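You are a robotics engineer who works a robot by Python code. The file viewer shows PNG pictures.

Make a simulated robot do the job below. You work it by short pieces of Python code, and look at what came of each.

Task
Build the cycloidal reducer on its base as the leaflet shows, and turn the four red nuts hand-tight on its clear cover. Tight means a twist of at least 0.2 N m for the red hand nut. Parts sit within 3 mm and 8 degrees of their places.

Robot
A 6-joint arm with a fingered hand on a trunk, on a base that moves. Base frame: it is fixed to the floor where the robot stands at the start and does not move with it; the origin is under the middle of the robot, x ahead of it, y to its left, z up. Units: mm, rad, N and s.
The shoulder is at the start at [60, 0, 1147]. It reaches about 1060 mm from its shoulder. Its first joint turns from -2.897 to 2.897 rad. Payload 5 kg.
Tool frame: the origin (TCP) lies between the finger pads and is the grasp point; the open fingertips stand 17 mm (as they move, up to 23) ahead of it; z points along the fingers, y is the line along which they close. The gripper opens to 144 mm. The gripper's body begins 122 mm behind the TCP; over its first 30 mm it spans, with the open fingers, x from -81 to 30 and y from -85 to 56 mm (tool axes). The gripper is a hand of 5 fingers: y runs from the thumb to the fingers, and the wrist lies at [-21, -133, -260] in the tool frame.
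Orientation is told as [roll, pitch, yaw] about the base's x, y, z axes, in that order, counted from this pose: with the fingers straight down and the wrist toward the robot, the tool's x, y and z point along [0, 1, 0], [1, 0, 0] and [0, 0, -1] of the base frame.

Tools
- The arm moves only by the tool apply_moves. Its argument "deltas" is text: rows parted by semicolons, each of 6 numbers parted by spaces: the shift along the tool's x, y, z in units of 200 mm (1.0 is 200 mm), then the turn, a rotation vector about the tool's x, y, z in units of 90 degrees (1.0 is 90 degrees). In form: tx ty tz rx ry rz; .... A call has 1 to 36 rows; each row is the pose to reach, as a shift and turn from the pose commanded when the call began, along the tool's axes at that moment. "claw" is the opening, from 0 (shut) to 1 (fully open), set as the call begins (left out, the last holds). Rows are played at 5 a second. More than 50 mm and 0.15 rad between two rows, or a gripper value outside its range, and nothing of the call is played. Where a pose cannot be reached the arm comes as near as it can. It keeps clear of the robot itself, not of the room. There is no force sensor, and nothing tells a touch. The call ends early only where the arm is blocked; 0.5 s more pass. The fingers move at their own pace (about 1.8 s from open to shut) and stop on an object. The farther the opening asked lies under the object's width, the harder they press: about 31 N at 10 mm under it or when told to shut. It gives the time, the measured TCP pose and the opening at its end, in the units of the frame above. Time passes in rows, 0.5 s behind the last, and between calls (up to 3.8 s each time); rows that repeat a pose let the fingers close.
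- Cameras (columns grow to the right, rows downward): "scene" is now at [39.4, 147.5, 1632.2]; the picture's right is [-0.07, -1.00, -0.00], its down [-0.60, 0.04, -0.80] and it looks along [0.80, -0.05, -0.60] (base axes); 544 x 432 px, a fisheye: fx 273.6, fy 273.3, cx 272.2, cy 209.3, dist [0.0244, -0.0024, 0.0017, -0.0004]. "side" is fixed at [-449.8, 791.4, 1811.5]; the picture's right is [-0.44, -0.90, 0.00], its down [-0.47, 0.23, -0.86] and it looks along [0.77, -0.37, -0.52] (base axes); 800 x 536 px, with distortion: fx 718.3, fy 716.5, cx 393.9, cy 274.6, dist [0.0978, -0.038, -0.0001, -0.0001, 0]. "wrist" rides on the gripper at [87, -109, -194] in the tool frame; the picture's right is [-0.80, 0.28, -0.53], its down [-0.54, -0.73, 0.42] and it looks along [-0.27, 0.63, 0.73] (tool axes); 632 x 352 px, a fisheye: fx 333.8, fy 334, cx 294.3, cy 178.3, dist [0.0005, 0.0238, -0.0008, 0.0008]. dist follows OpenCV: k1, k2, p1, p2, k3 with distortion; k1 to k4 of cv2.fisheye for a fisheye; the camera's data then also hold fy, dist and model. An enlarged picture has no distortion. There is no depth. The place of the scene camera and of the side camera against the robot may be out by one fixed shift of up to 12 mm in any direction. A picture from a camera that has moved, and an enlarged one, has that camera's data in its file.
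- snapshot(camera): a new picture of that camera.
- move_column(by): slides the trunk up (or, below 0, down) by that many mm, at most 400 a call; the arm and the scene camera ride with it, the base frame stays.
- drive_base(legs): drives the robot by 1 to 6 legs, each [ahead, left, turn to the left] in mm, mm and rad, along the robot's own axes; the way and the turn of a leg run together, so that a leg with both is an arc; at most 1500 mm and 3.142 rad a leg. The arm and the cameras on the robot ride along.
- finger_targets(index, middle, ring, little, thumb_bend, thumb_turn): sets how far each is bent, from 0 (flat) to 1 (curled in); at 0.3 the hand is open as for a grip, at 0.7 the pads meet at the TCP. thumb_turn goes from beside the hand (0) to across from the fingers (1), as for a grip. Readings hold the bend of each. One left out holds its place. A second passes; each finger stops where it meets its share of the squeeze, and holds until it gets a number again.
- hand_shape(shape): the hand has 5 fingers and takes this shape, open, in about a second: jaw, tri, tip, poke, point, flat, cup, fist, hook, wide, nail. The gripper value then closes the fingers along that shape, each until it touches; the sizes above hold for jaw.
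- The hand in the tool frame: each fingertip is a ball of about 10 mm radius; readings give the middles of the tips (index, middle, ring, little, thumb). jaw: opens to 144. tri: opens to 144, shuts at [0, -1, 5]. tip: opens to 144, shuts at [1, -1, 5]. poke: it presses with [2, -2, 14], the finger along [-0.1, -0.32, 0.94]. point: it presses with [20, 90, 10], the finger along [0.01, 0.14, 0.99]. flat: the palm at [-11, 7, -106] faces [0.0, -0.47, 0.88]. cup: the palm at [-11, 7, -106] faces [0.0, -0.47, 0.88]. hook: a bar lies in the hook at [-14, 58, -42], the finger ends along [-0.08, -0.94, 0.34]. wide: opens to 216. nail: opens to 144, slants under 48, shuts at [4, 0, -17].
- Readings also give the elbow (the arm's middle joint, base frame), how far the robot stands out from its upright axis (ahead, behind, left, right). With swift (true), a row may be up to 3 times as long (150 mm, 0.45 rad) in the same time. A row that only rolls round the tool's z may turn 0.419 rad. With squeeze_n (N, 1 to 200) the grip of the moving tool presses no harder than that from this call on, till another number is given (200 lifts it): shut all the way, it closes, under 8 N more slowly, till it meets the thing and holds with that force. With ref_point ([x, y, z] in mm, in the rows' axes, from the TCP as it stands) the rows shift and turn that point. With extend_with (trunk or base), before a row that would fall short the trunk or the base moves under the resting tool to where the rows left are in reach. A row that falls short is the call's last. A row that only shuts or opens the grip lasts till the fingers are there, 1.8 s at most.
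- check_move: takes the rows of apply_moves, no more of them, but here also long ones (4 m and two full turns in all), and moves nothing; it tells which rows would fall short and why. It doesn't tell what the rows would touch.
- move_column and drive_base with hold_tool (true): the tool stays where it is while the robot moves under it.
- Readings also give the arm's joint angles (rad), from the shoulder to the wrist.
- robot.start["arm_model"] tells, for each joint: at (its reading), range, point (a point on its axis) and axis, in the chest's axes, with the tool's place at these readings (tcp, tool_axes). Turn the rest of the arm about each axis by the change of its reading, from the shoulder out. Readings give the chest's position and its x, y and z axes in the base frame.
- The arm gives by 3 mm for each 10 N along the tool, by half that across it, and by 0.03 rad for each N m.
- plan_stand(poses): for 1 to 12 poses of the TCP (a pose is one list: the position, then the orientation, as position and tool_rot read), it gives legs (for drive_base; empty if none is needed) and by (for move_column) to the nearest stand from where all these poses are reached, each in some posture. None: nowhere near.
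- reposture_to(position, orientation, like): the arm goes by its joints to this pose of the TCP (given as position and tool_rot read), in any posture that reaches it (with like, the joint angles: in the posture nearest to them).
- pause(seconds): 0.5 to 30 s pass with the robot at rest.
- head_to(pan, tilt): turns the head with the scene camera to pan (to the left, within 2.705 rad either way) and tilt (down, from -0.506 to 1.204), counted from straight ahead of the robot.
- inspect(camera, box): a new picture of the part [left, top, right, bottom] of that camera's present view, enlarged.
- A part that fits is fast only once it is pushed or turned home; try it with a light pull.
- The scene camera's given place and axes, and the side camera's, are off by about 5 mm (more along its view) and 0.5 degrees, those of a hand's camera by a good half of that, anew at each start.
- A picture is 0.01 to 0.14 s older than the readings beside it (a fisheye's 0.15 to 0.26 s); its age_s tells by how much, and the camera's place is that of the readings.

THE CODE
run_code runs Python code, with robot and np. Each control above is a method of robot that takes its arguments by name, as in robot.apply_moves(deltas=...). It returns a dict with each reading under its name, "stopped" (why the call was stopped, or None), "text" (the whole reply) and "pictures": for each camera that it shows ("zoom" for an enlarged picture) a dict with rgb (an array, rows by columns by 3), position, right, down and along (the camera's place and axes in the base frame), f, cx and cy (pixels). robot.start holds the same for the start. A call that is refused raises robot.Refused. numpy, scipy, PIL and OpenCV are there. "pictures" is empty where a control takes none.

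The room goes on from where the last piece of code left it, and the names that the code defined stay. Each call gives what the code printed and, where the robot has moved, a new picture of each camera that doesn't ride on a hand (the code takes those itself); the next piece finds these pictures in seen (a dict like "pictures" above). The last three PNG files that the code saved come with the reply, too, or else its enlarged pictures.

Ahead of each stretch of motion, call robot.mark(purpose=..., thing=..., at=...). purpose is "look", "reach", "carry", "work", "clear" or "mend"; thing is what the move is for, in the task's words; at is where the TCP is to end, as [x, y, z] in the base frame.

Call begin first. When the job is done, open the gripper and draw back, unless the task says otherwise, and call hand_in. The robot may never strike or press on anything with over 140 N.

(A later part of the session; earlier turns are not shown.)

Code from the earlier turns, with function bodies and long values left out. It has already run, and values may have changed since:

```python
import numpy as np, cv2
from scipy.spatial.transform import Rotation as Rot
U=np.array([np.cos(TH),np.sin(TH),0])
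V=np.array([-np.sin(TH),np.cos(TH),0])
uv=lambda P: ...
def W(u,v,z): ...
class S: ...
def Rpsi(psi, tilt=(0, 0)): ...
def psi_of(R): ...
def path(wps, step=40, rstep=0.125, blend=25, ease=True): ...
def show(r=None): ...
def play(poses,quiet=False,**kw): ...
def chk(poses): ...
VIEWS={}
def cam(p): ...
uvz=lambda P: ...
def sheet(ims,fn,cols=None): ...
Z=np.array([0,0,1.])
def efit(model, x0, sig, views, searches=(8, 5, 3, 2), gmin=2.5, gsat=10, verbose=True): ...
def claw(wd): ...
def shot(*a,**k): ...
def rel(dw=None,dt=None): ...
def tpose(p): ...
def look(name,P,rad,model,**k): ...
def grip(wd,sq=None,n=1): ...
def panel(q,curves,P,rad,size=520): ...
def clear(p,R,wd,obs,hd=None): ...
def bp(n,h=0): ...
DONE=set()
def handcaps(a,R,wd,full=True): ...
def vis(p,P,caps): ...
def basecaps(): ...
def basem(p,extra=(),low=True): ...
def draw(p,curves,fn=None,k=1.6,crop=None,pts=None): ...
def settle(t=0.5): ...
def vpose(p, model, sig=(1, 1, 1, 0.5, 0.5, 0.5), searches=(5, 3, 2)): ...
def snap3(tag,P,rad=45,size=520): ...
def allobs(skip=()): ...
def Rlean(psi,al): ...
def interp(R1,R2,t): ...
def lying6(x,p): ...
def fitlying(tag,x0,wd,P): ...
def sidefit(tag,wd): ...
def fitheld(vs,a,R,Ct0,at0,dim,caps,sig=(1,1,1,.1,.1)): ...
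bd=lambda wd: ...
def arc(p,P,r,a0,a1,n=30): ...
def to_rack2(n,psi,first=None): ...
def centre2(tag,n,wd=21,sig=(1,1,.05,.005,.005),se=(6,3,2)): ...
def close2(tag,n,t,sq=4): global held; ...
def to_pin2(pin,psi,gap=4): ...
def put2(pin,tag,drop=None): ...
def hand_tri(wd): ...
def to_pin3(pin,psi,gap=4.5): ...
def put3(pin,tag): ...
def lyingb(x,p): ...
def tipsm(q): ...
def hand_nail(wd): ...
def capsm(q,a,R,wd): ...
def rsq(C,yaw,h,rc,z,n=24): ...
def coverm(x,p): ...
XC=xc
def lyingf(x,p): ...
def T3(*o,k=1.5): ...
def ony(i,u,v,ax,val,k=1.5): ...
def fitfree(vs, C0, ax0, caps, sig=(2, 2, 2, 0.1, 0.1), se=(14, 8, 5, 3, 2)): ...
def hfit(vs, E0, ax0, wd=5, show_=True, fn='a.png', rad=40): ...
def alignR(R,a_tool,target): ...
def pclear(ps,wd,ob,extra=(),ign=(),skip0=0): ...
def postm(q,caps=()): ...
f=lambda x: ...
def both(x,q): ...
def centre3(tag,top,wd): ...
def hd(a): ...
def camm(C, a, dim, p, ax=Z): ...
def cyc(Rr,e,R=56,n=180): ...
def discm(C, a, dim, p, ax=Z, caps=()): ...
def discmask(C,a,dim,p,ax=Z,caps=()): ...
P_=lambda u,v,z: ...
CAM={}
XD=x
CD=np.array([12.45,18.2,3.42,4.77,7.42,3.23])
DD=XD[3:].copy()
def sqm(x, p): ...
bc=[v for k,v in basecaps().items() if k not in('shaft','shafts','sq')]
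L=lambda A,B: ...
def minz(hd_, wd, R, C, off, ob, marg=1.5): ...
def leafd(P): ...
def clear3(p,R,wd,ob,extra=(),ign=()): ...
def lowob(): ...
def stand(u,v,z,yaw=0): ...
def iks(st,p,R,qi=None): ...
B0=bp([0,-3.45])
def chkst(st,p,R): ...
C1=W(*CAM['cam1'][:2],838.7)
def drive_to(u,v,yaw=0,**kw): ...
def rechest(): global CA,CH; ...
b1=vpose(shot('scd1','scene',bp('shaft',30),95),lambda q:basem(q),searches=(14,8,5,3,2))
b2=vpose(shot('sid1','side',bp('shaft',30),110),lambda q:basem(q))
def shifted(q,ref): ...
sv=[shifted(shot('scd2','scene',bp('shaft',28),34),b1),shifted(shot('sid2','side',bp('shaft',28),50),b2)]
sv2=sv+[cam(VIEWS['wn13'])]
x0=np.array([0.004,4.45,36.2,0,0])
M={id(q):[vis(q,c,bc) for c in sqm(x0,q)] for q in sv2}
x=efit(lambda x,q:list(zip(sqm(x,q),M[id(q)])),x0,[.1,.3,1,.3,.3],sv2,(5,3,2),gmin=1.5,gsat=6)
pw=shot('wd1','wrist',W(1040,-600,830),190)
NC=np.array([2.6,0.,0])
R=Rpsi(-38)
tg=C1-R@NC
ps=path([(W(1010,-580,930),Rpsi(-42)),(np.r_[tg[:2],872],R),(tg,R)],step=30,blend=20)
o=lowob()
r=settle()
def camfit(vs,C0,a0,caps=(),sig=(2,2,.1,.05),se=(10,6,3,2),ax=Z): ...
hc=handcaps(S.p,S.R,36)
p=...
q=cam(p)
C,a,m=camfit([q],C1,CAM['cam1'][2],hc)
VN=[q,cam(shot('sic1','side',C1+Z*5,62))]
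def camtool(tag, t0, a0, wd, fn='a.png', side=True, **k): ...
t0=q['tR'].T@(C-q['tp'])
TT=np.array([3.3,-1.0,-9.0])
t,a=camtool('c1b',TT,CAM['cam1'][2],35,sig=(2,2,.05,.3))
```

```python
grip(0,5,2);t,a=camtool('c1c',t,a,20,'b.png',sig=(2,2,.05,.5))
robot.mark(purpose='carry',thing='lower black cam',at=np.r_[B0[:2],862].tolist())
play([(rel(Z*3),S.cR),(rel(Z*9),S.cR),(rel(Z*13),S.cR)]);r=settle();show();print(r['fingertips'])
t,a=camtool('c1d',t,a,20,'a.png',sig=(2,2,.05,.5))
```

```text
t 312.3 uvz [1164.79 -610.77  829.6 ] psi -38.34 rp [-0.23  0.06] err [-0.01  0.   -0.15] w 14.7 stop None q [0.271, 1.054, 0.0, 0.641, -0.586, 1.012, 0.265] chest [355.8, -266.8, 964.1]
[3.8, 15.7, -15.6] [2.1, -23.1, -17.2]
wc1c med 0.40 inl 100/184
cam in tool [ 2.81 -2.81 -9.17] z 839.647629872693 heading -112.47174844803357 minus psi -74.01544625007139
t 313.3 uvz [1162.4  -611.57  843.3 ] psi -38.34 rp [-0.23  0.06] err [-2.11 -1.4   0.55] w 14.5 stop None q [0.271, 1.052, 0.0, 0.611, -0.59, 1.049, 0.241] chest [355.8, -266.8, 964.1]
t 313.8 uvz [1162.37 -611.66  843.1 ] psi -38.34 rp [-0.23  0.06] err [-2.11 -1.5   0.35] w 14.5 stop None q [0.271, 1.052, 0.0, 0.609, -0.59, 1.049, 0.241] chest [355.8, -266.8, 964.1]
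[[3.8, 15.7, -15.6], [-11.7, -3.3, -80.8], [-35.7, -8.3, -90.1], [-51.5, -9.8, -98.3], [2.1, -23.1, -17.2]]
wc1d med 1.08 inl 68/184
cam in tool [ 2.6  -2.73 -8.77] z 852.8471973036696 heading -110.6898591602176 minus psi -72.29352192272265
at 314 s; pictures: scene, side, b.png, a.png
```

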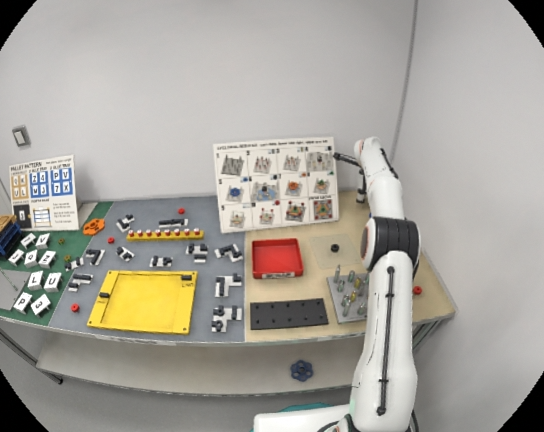

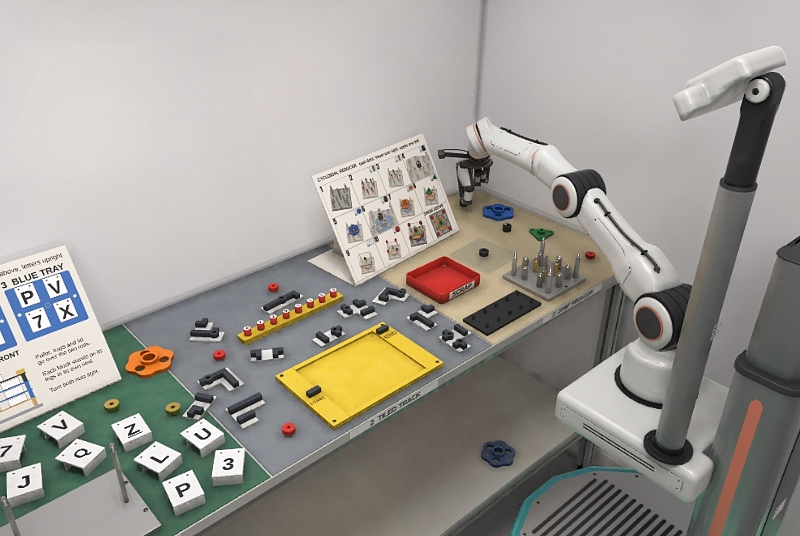

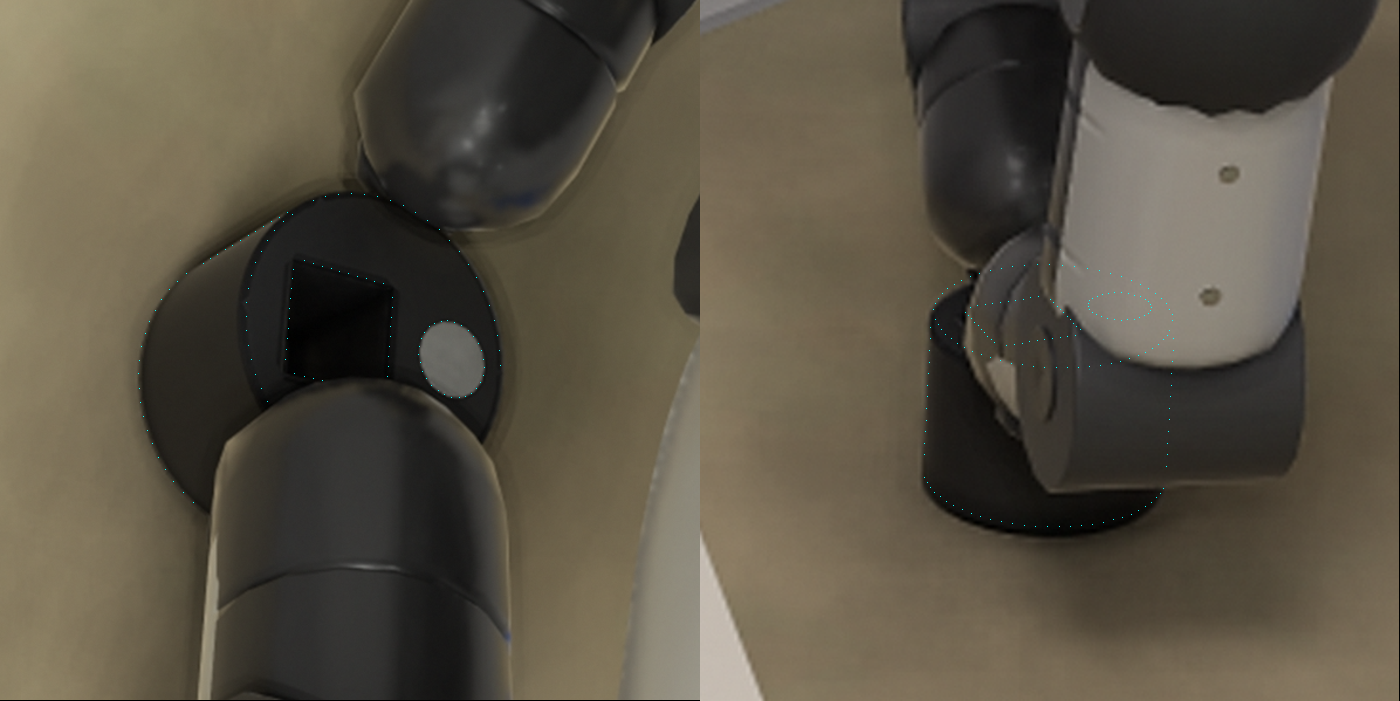

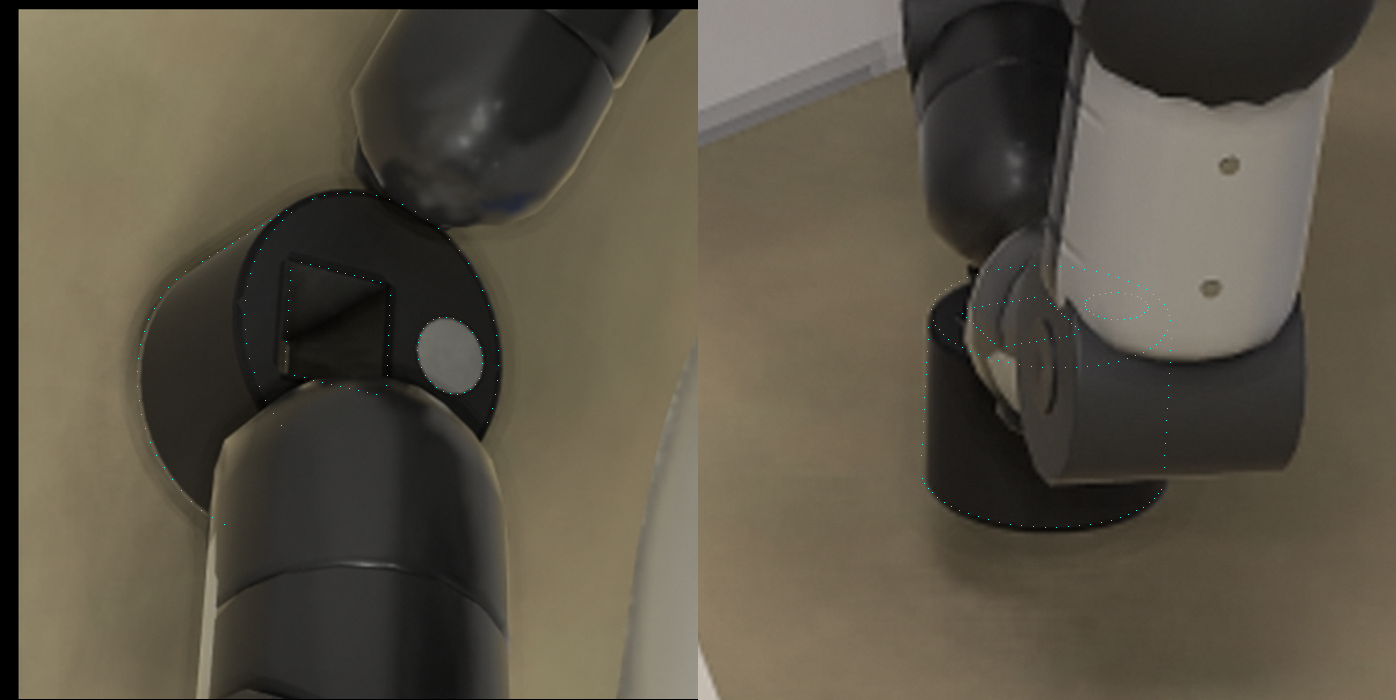

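```python
HT_,HD=np.array([2.6,-2.7,-8.9]),-72.8   # held top in tool, dot heading minus psi
def cam_target(dot,hb,psi_off=None):
    a=np.radians(dot);R=Rpsi(dot-HD);top=bp('shaft',hb+CD[1])+CD[2]*hd(a);return top-R@HT_,R
tg,R=cam_target(-89.2,61.2+4)
ps=path([(W(1150,-607,885),S.cR),(W(850,-505,930),R),(np.r_[tg[:2],924],R),(tg,R)],step=26,blend=16)
o=lowob();o.pop('cam1');o.update(allobs());ex=[(HT_+[0,0,9],HT_+[0,0,10],13)]
print(len(ps),pclear(ps[:-2],15,o,ex,ign=['bench']));chk(ps)
play(ps,quiet=True);r=settle();show();print(r['fingertips'])
def camfit6(vs,C0,X0,ax0,caps=(),sig=(1,1,.6,.04,.02,.02),se=(8,5,3,2),verbose=True):
    f=lambda x:(C0+U*x[0]+V*x[1]+Z*x[2],Rot.from_rotvec(U*x[4]+V*x[5]+Z*x[3]).apply(X0),Rot.from_rotvec(U*x[4]+V*x[5]).apply(ax0))
    mm=lambda x,q:(lambda C,X,A:camm(C,X,CD,q,A))(*f(x))
    M={id(q):[vis(q,c,caps) for c in mm(np.zeros(6),q)] for q in vs};mod=lambda x,q:list(zip(mm(x,q),M[id(q)]))
    x=efit(mod,np.zeros(6),sig,vs,se,gmin=1,gsat=6,verbose=verbose);return f(x)+(lambda q:mod(x,q),)
HAX=np.array([0,0,-1.]);HX=np.array([np.sin(np.radians(HD)),np.cos(np.radians(HD)),0])
def camhover(tag,wd=15,extra=lambda q:[]):
    global HT_,HAX,HX
    C0=S.p+S.R@HT_;hc=handcaps(S.p,S.R,wd);ex=hc+[(C0-Z*6,C0-Z*12,15)]
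    p=look('w'+tag,bp('shaft',40)+S.R@np.array([12,10,0]),90,lambda q:basem(q,ex));a,R=tpose(p);C0=a+R@HT_
    vs=[cam(shot('wz'+tag,'wrist',C0-Z*10,32))]
    for c,rad in (('side',95),('scene',80)):
        ref=vpose(shot(c[:2]+tag,c,bp('shaft',40),rad),lambda q:basem(q,ex));vs.append(shifted(shot(c[:2]+tag+'z',c,C0-Z*15,50 if c=='side' else 36),ref))
    hc=[(x,y,r-1) for x,y,r in handcaps(a,R,wd)]+[v for k,v in basecaps().items()]
    C,X,A,m=camfit6(vs,C0,R@HX,R@HAX,hc);HT_,HAX,HX=R.T@(C-a),R.T@A,R.T@X
    Hb=C-CD[2]*X-CD[1]*A;print('top in tool',HT_,'tilt',uv(A)*57.3,'dot',np.degrees(np.arctan2(*uv(X)[::-1])),'hole bottom - shaft foot',uvz(Hb)-uvz(bp('shaft')))
    sheet([panel(q,m(q)+basem(q,ex),C-Z*(10 if q is vs[0] else 15),31,620) for q in vs],'a.png');return a,R,C,X,A,Hb
a_,R_,C,X,A,Hb=camhover('c1e')
```

```text
21 (np.float64(15.4), 'shaft', 21, 18, array([ 742., -471.,  923.]))
every row is in reach
fingertips at the last pose, as now bent (base frame): [[846.0, -256.0, 922.0], [826.0, -271.0, 988.0], [821.0, -295.0, 997.0], [820.0, -311.0, 1006.0], [807.0, -256.0, 924.0]]
t 319.7 uvz [ 732.09 -468.8   908.  ] psi -16.33 rp [-0.23 -0.06] err [-1.53 -1.19  0.57] w 14.4 stop None q [0.363, -0.407, 0.0, 2.409, -0.063, 0.574, -0.281] chest [354.8, -266.1, 962.0]
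[[3.8, 15.7, -15.6], [-11.7, -3.3, -80.8], [-35.7, -8.3, -90.1], [-51.5, -9.8, -98.3], [2.1, -23.1, -17.2]]
wc1e med 0.27 inl 203/308
true [ 733.44 -468.23  907.2 ] true-cmd [-0.45 -0.18 -0.23 -3.93 -2.39 -1.04] read-cmd [-1.79 -0.75  0.57] camread-cmd [-1.49 -1.36  0.07]
wzc1e med 0.68 inl 76/184; sic1ez med 0.58 inl 84/184; scc1ez med 0.38 inl 39/184
top in tool [ 2.84 -2.22 -8.04] tilt [0.79 4.73] dot -91.12645657351202 hole bottom - shaft foot [-0.06 -1.57 63.88]
at 320 s; pictures: scene, side, a.png
```

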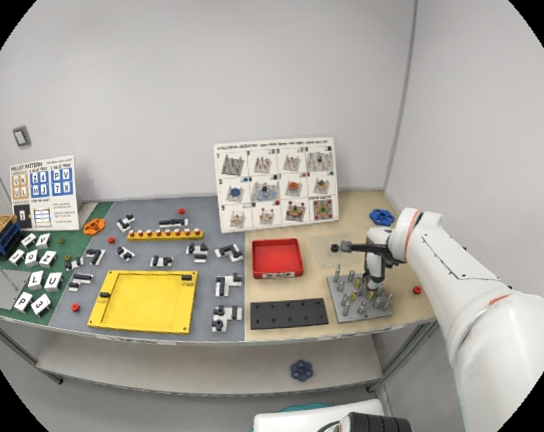

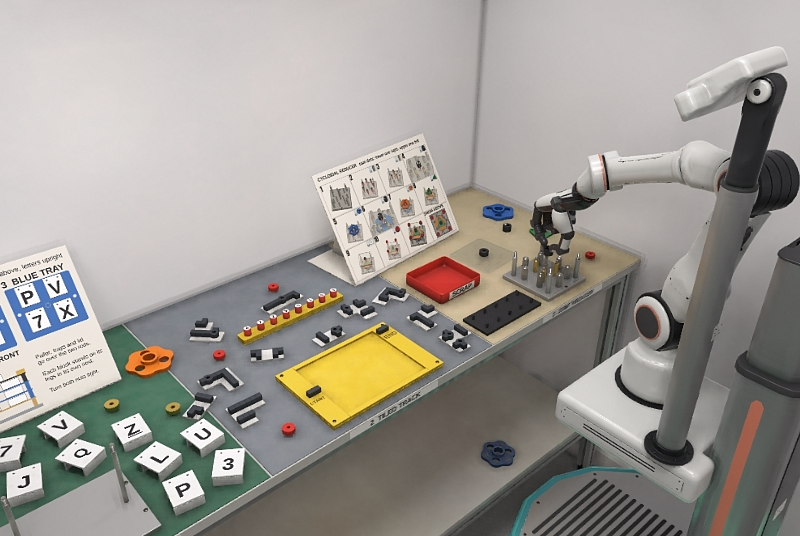

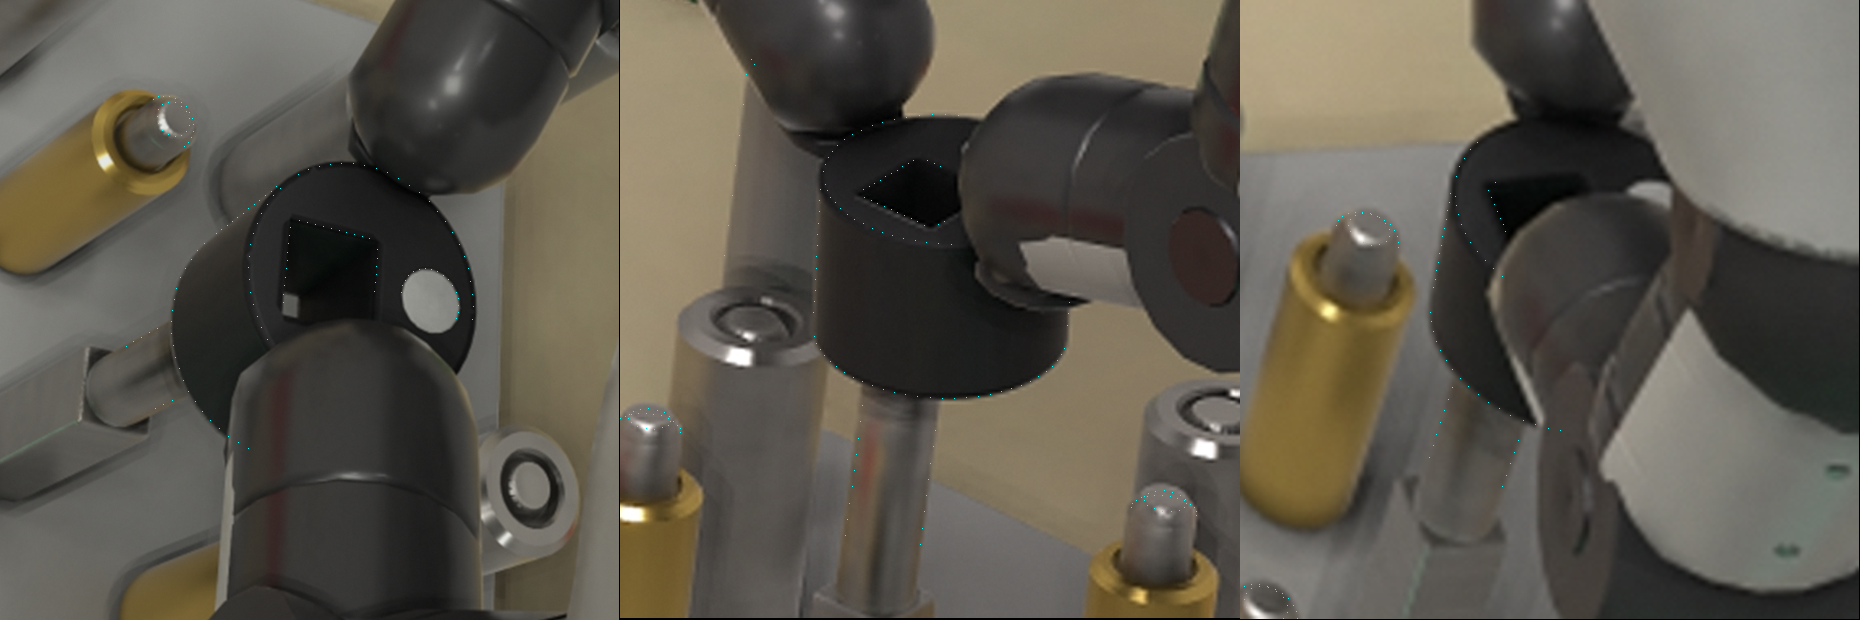

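```python
def want(a_,R_,X,A,Pnow,Pto,heading):
    # commanded pose that puts the held point Pnow on Pto, its axis upright and its X on the heading
    Y=np.cross(A,X);M0=np.c_[X,Y,A];M1=np.c_[hd(heading),hd(heading+np.pi/2),Z];dR=M1@M0.T
    at=Pto+dR@(a_-Pnow);return S.cp+(at-a_),dR@S.cR
cp,cR=want(a_,R_,X,A,Hb,bp('shaft',62.5),np.radians(-89.3))
play([(S.cp+(cp-S.cp)*.6,interp(S.cR,cR,.6)),(cp,cR),(cp-Z*1,cR),(cp-Z*4,cR),(cp-Z*9,cR),(cp-Z*15,cR),(cp-Z*21,cR),(cp-Z*24,cR)]);r=settle();show();print(r['fingertips'])
a_,R_,C,X,A,Hb=camhover('c1f')
```

```text
t 321.6 uvz [ 732.23 -468.31  880.7 ] psi -14.56 rp [4.7  0.52] err [-1.44 -1.47 -0.9 ] w 14.4 stop None q [0.449, -0.351, 0.0, 2.436, 0.264, 0.545, -0.609] chest [354.8, -266.2, 962.0]
t 322.1 uvz [ 732.27 -468.53  881.  ] psi -14.61 rp [4.64 0.52] err [-1.34 -1.67 -0.6 ] w 14.4 stop None q [0.449, -0.353, 0.0, 2.436, 0.264, 0.545, -0.607] chest [354.8, -266.2, 962.0]
[[3.8, 15.7, -15.6], [-11.7, -3.3, -80.8], [-35.7, -8.3, -90.1], [-51.5, -9.8, -98.3], [2.1, -23.1, -17.2]]
wc1f med 0.45 inl 184/264
true [ 733.53 -467.06  882.34] true-cmd [-0.48  0.22  0.74 -2.59 -4.   -1.13] read-cmd [-1.73 -1.26 -0.6 ] camread-cmd [-1.64 -0.99  0.05]
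wzc1f med 0.74 inl 72/184; sic1fz med 0.55 inl 69/184; scc1fz med 0.51 inl 46/184
top in tool [ 2.98 -2.48 -8.46] tilt [-0.05  0.3 ] dot -89.62296986948465 hole bottom - shaft foot [-0.23  0.47 39.88]
at 322 s; pictures: scene, side, a.png
```

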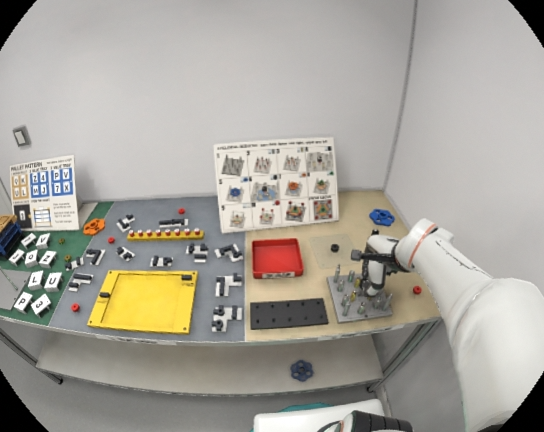

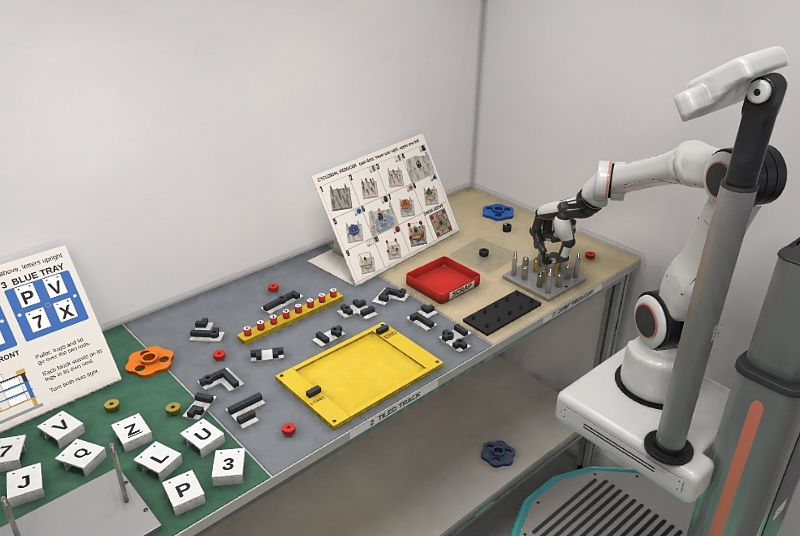

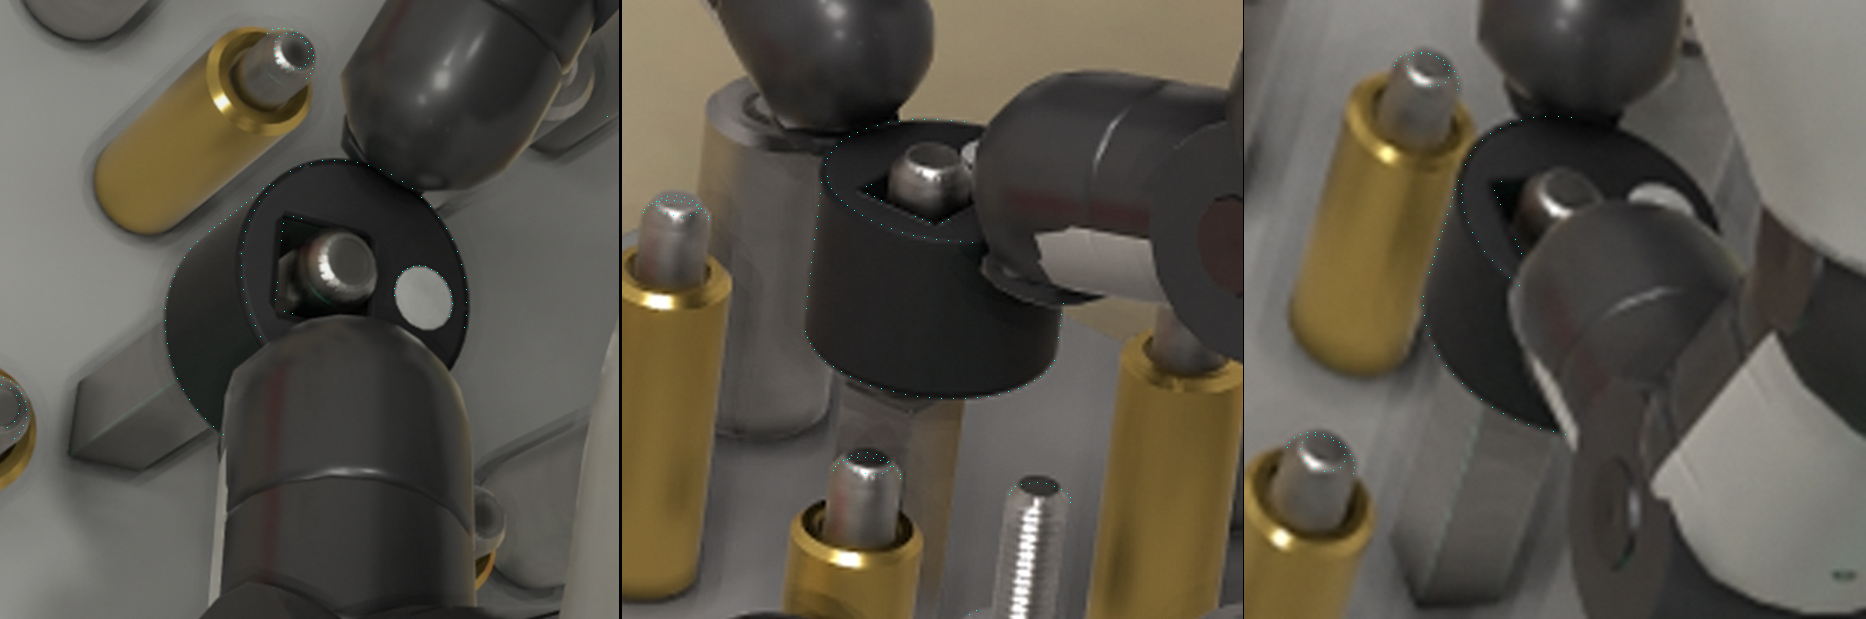

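```python
ob=allobs(['shaft','sq']);ob['shaft']=(bp('shaft'),3.8,894.2)
for dz in range(10,30,2): print(dz,clear(a_+W(.25,-.45,-dz),R_,22,ob),end=' ')
d=W(.25,-.45,0)
play([(rel(d-Z*1.5),S.cR),(rel(d-Z*3.2),S.cR),(rel(d-Z*4.8),S.cR),(rel(d-Z*6.5),S.cR),(rel(d-Z*8),S.cR)]);r=settle();show();print(r['fingertips'])
a_,R_,C,X,A,Hb=camhover('c1g')
```

```text
10 (np.float64(5.2), 'shaft', 3) 12 (np.float64(4.1), 'I0', 0) 14 (np.float64(2.9), 'I0', 0) 16 (np.float64(2.0), 'I0', 0) 18 (np.float64(1.3), 'I0', 0) 20 (np.float64(0.9), 'I0', 0) 22 (np.float64(-0.1), 'I0b', 0) 24 (np.float64(-1.2), 'I0b', 0) 26 (np.float64(-2.0), 'I0b', 0) 28 (np.float64(-2.3), 'I0b', 0) t 323.5 uvz [ 732.33 -469.07  874.5 ] psi -14.56 rp [4.7  0.46] err [-1.5 -1.8  0.9] w 14.7 stop None q [0.452, -0.335, 0.0, 2.445, 0.293, 0.518, -0.628] chest [354.8, -266.2, 962.0]
t 324.0 uvz [ 732.33 -469.07  874.5 ] psi -14.56 rp [4.58 0.57] err [-1.5 -1.8  0.9] w 14.7 stop None q [0.45, -0.337, 0.0, 2.445, 0.293, 0.518, -0.628] chest [354.8, -266.2, 962.0]
[[3.8, 15.7, -15.6], [-11.7, -3.3, -80.8], [-35.7, -8.3, -90.1], [-51.5, -9.8, -98.3], [2.1, -23.1, -17.2]]
wc1g med 0.52 inl 189/298
true [ 734.33 -468.14  874.54] true-cmd [ 0.08 -0.42  0.93 -3.28 -3.06 -1.31] read-cmd [-1.92 -1.34  0.9 ] camread-cmd [ 0.46 -0.11  1.17]
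wzc1g med 0.92 inl 51/184; sic1gz med 0.41 inl 56/184; scc1gz med 0.34 inl 47/184
top in tool [ 3.02 -2.48 -8.19] tilt [-0.28  0.9 ] dot -89.61485605698044 hole bottom - shaft foot [ 0.67 -0.75 31.78]
at 324 s; pictures: scene, side, a.png
```

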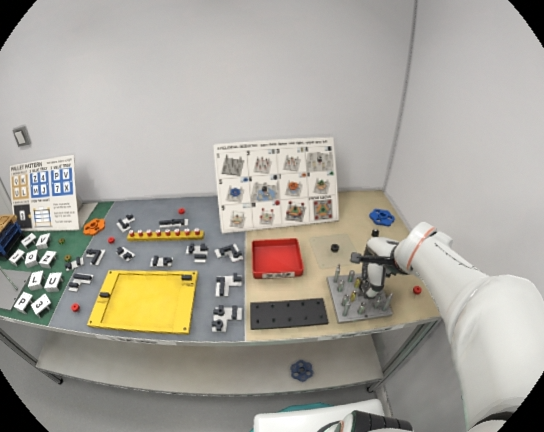

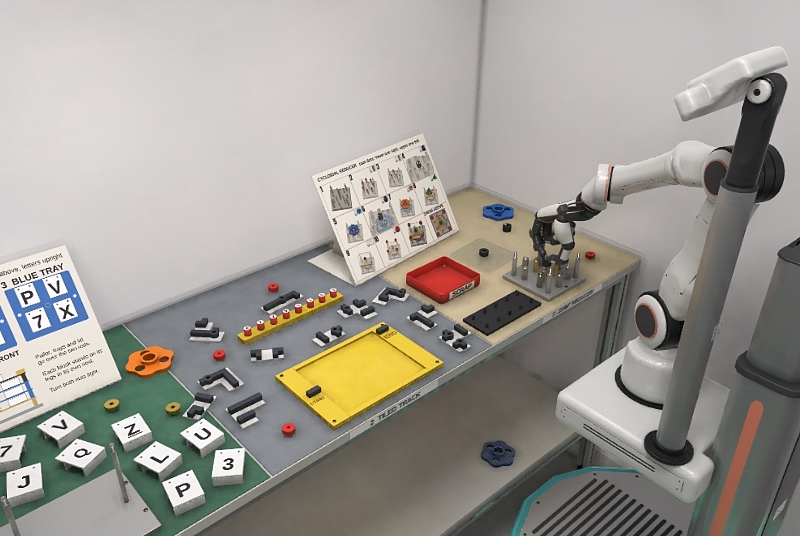

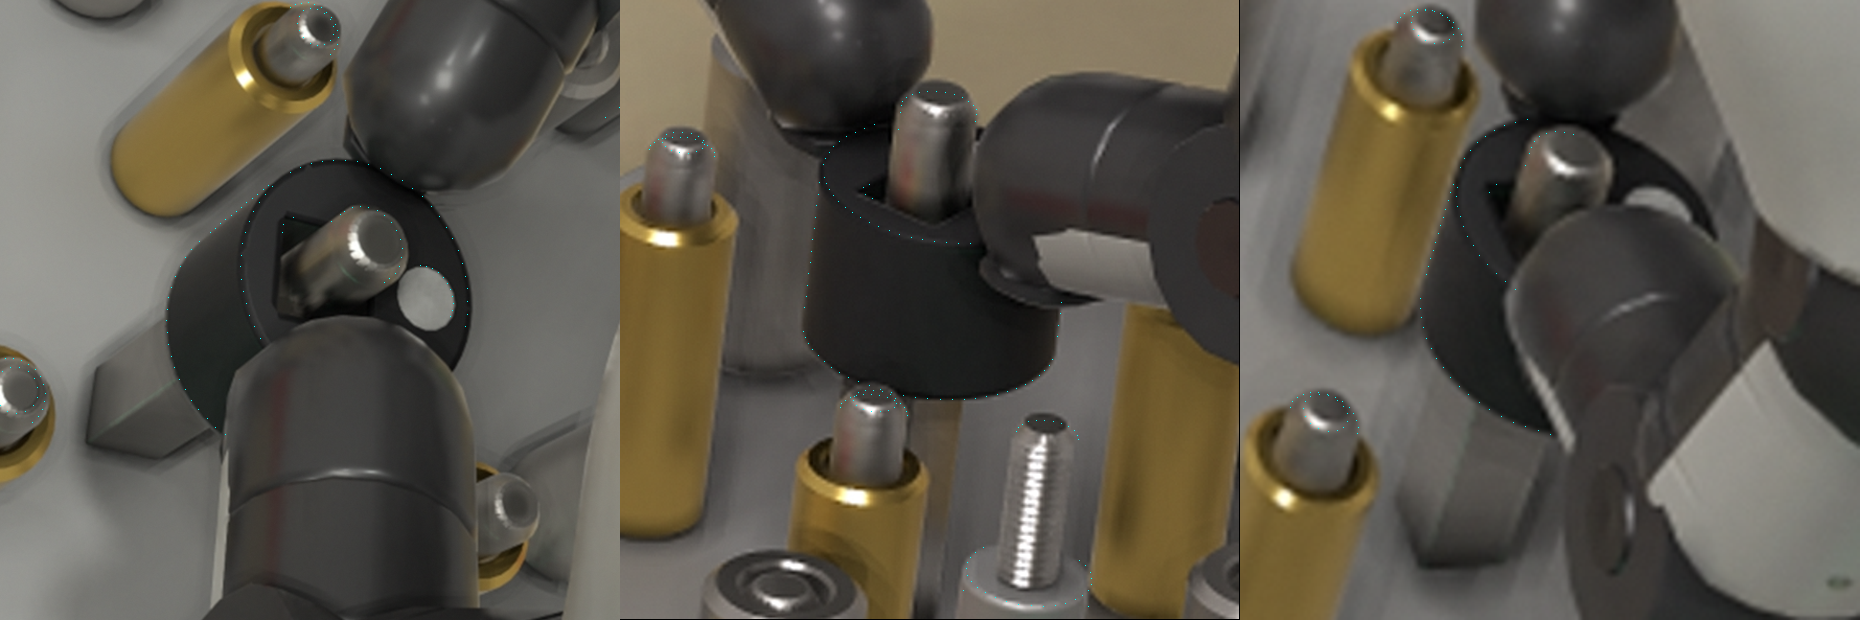

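```python
d=W(-.35,.3,0)
play([(rel(d-Z*3),S.cR),(rel(d-Z*7),S.cR),(rel(d-Z*9.5),S.cR)])
robot.mark(purpose='clear',thing='lower black cam',at=np.r_[S.cp[:2],915].tolist())
grip(24,200)
VN=snap3('c1h',bp([0,-3],20),40,620)
```

```text
t 324.9 uvz [ 732.59 -468.1   865.7 ] psi -14.56 rp [4.58 0.57] err [-1.08 -1.    1.6 ] w 14.7 stop None q [0.449, -0.321, 0.0, 2.459, 0.323, 0.489, -0.644] chest [354.8, -266.2, 962.0]
t 326.2 uvz [ 732.88 -468.18  865.8 ] psi -14.56 rp [4.58 0.57] err [-0.78 -1.    1.7 ] w 25.2 stop None q [0.449, -0.321, 0.0, 2.459, 0.325, 0.489, -0.644] chest [354.8, -266.2, 962.0]
[2.9, 23.5, -15.9] [3.5, -24.0, -17.2]
at 326 s; pictures: scene, side, a.png
```

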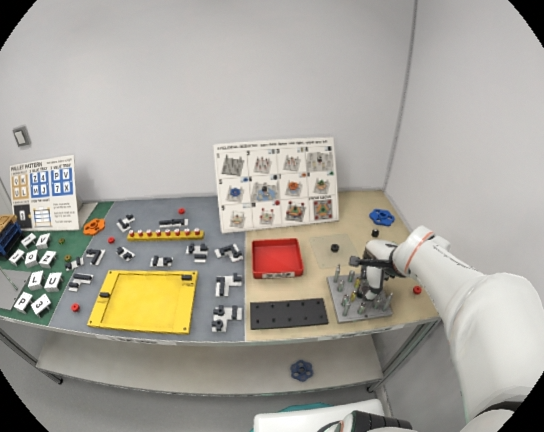

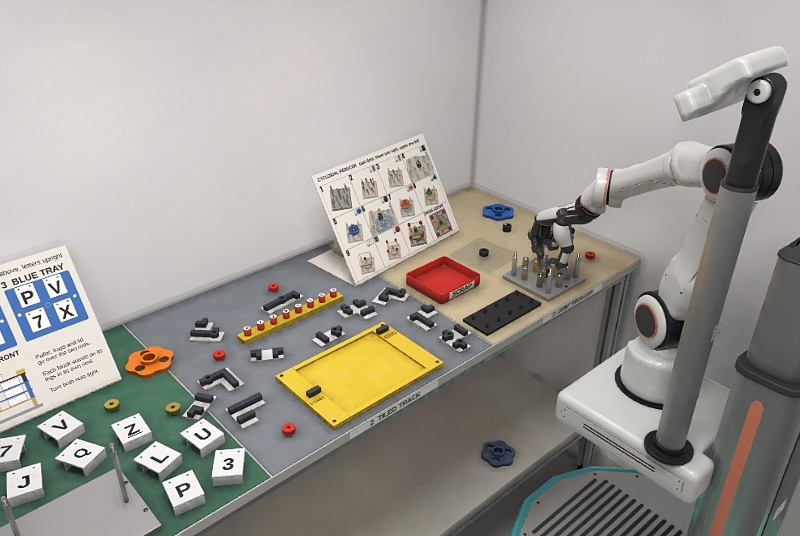

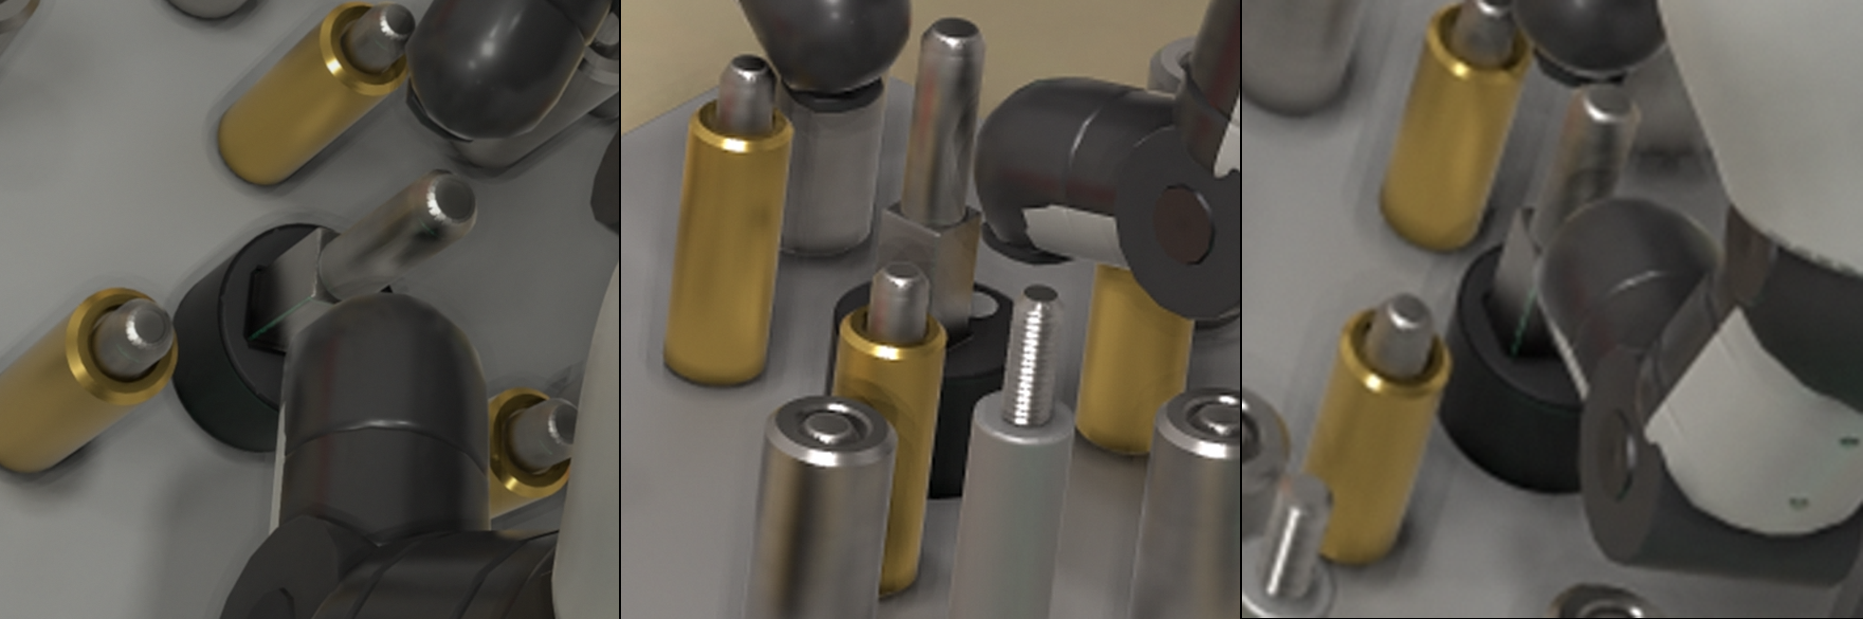

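```python
DONE.add('cam1');CAM.pop('cam1')
CB=W(*XD[:2],838);R=Rlean(-20,-7);TB=np.array([2.6,-1.8,-8.0]);tg=CB-R@TB
robot.mark(purpose='reach',thing='blue disc',at=tg.tolist())
ps=path([(np.r_[S.cp[:2],920],S.cR),(W(830,-520,925),Rlean(-17,-2)),(tg+W(-25,20,45),R),(tg+Z*14,R)],step=30,blend=16)
o=lowob();o.update(allobs());print(len(ps),pclear(ps,30,o,ign=['bench'],skip0=2),pclear(ps,42,o,ign=['bench'],skip0=4));chk(ps)
play(ps[:3],quiet=True) if False else None
play(ps,claw=claw(40),quiet=True);r=settle();show();print(r['fingertips'])
def discfit(vs,C0,X0,ax0,caps=(),sig=(2,2,.3,.05,.003,.003),se=(10,6,3,2),verbose=True):
    f=lambda x:(C0+U*x[0]+V*x[1]+Z*x[2],Rot.from_rotvec(U*x[4]+V*x[5]+Z*x[3]).apply(X0),Rot.from_rotvec(U*x[4]+V*x[5]).apply(ax0))
    mm=lambda x,q:(lambda C,X,A:discm(C,X,DD,q,A)[0])(*f(x))
    M={id(q):discmask(C0,X0,DD,q,ax0,caps) for q in vs};mod=lambda x,q:list(zip(mm(x,q),M[id(q)]))
    x=efit(mod,np.zeros(6),sig,vs,se,gmin=1,gsat=6,verbose=verbose);return f(x)+(lambda q:mod(x,q),)
hc=handcaps(S.p,S.R,40);q=cam(shot('wb1','wrist',CB-Z*9,64))
C,X,A,m=discfit([q],CB-Z*17.5,hd(XD[2]),Z,hc);t0=q['tR'].T@(C+17.5*A-q['tp']);print('hub top in tool',t0,'seen-known',uvz(C+17.5*A)-uvz(CB),np.degrees(np.arctan2(*uv(X)[::-1])))
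s_=cam(shot('sib1','side',CB+Z*20,110));sheet([panel(q,m(q),CB-Z*9,62,800),panel(s_,[],CB+Z*20,74,800)],'a.png')
```

```text
18 (np.float64(6.0), 'wall', 17, 17, array([1071., -668.,  844.])) (np.float64(6.0), 'wall', 17, 17, array([1071., -668.,  844.]))
every row is in reach
fingertips at the last pose, as now bent (base frame): [[1232.0, -361.0, 860.0], [1203.0, -367.0, 917.0], [1196.0, -388.0, 931.0], [1194.0, -403.0, 942.0], [1185.0, -357.0, 862.0]]
t 331.4 uvz [1070.25 -669.37  842.7 ] psi -20.06 rp [-7.1   0.23] err [-0.82 -1.53 -1.68] w 36.3 stop None q [0.408, 0.742, 0.0, 1.147, -0.295, 0.703, -0.202] chest [355.4, -266.1, 962.1]
[[2.2, 29.7, -15.8], [-11.9, -5.7, -66.8], [-34.8, -10.3, -78.6], [-51.3, -11.7, -87.9], [1.9, -30.9, -18.0]]
wb1 med 0.23 inl 332/618
hub top in tool [ 5.57 -2.58  4.62] seen-known [0.16 2.42 0.86] 131.64152009927693
at 331 s; pictures: scene, side, a.png
```

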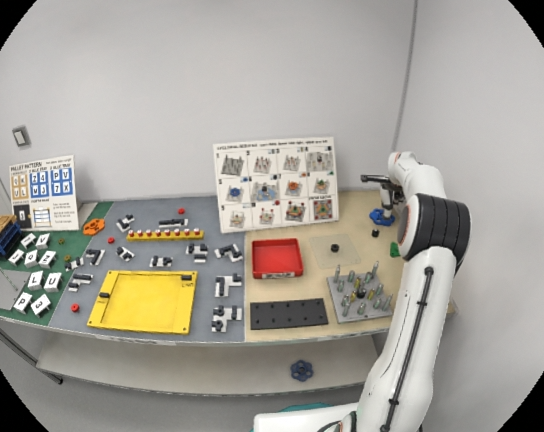

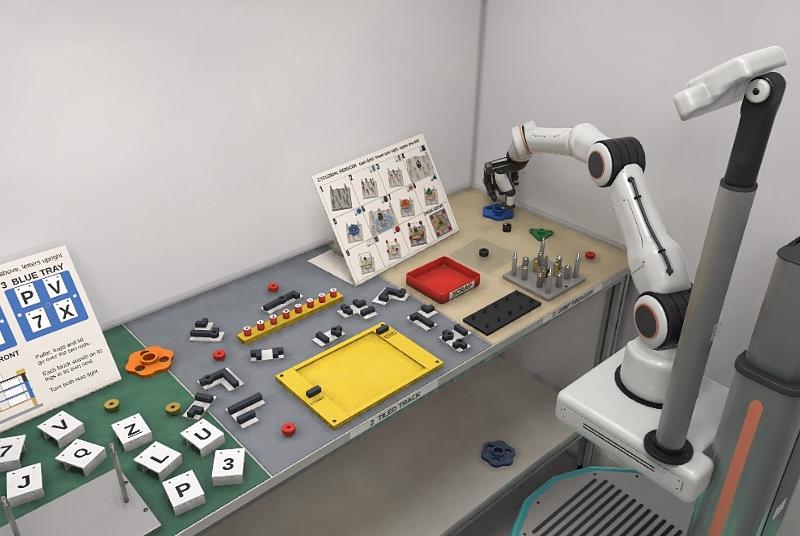

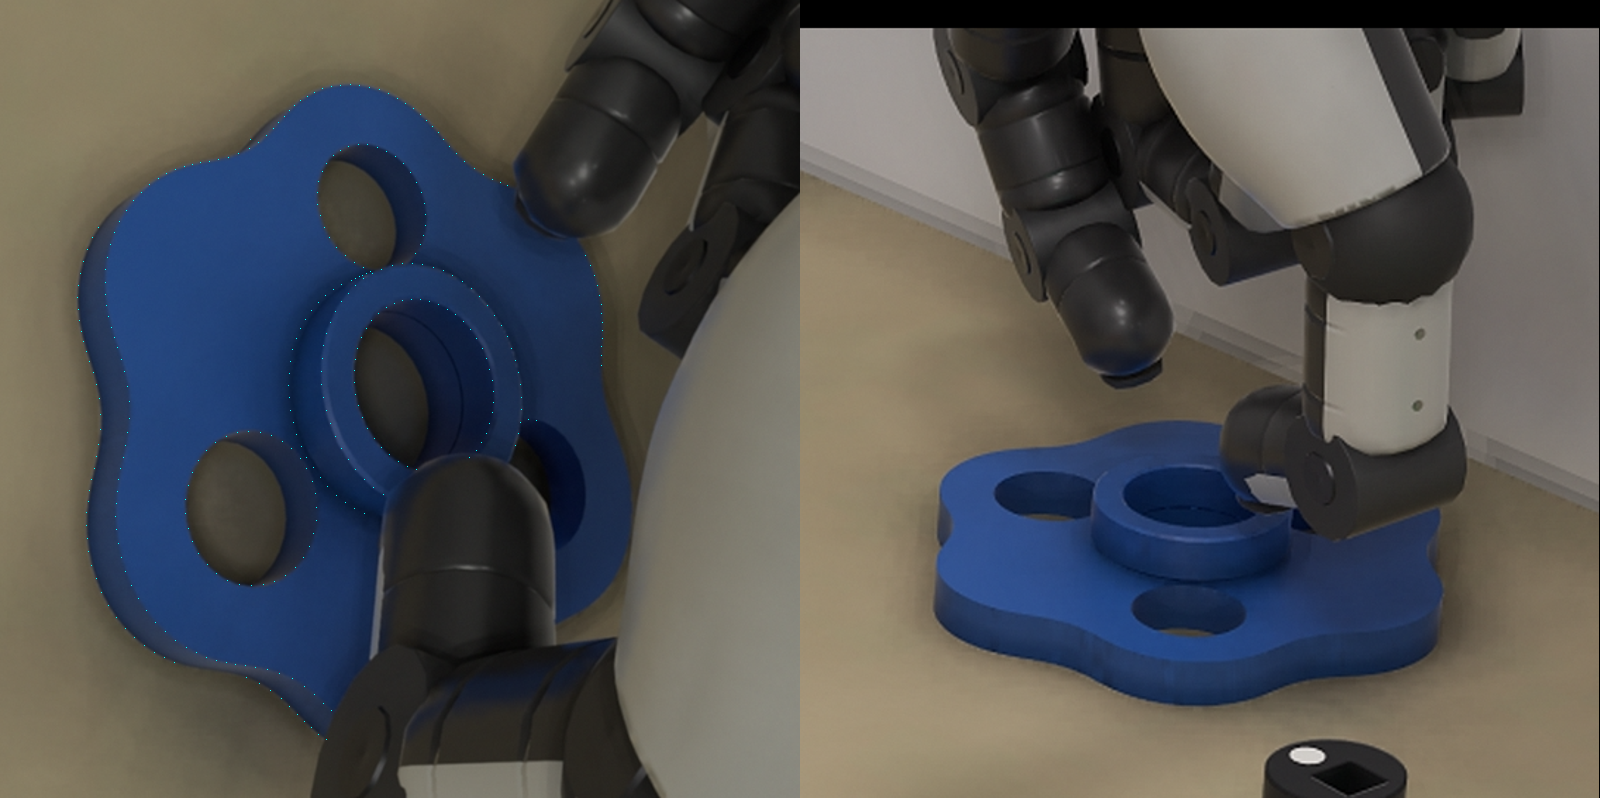

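```python
def disctool(tag,t0,X0,A0,wd,fn='a.png',**k):
    hc=[(x,y,r-.5) for x,y,r in handcaps(S.p,S.R,wd)];C0=S.p+S.R@t0;q=cam(shot('w'+tag,'wrist',C0-Z*9,62));a,R=q['tp'],q['tR'];A0=R@A0;C0=a+R@t0
    C,X,A,m=discfit([q],C0-17.5*A0,R@X0,A0,hc,**k);t=R.T@(C+17.5*A-a);print('hub top in tool',t,'z',(C+17.5*A)[2],'tilt',uv(A)*57.3,'heading',np.degrees(np.arctan2(*uv(X)[::-1])))
    s_=cam(shot('si'+tag,'side',C0,90));sheet([panel(q,m(q),C+Z*9,60,750),panel(s_,discm(C,X,DD,s_,A)[0][:2],C0,60,750)],fn);return t,R.T@X,R.T@A
TB=np.array([2.6,-1.5,-8.0]);HX,HAX=q['tR'].T@X,q['tR'].T@A;d=S.cR@(t0-TB)
play(path([(rel(d*[1,1,.3]),S.cR),(rel(d),S.cR)],step=5,blend=2));settle();show()
HT_,HX,HAX=disctool('b2',TB,HX,HAX,36,sig=(2,2,1,.02,.003,.003))
```

```text
t 332.7 uvz [1068.77 -668.35  833.1 ] psi -20.06 rp [-7.1   0.23] err [-1.56 -2.43  1.61] w 36.3 stop None q [0.403, 0.749, 0.0, 1.162, -0.297, 0.675, -0.183] chest [355.4, -266.1, 962.1]
t 333.2 uvz [1068.69 -668.64  833.  ] psi -20.06 rp [-7.1   0.23] err [-1.56 -2.73  1.51] w 36.3 stop None q [0.405, 0.749, 0.0, 1.164, -0.297, 0.675, -0.185] chest [355.4, -266.1, 962.1]
wb2 med 0.22 inl 318/618
hub top in tool [ 1.95 -2.04 -6.71] z 838.8229089060486 tilt [-0.01  0.28] heading 131.6301306554624
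at 333 s; pictures: scene, side, a.png
```

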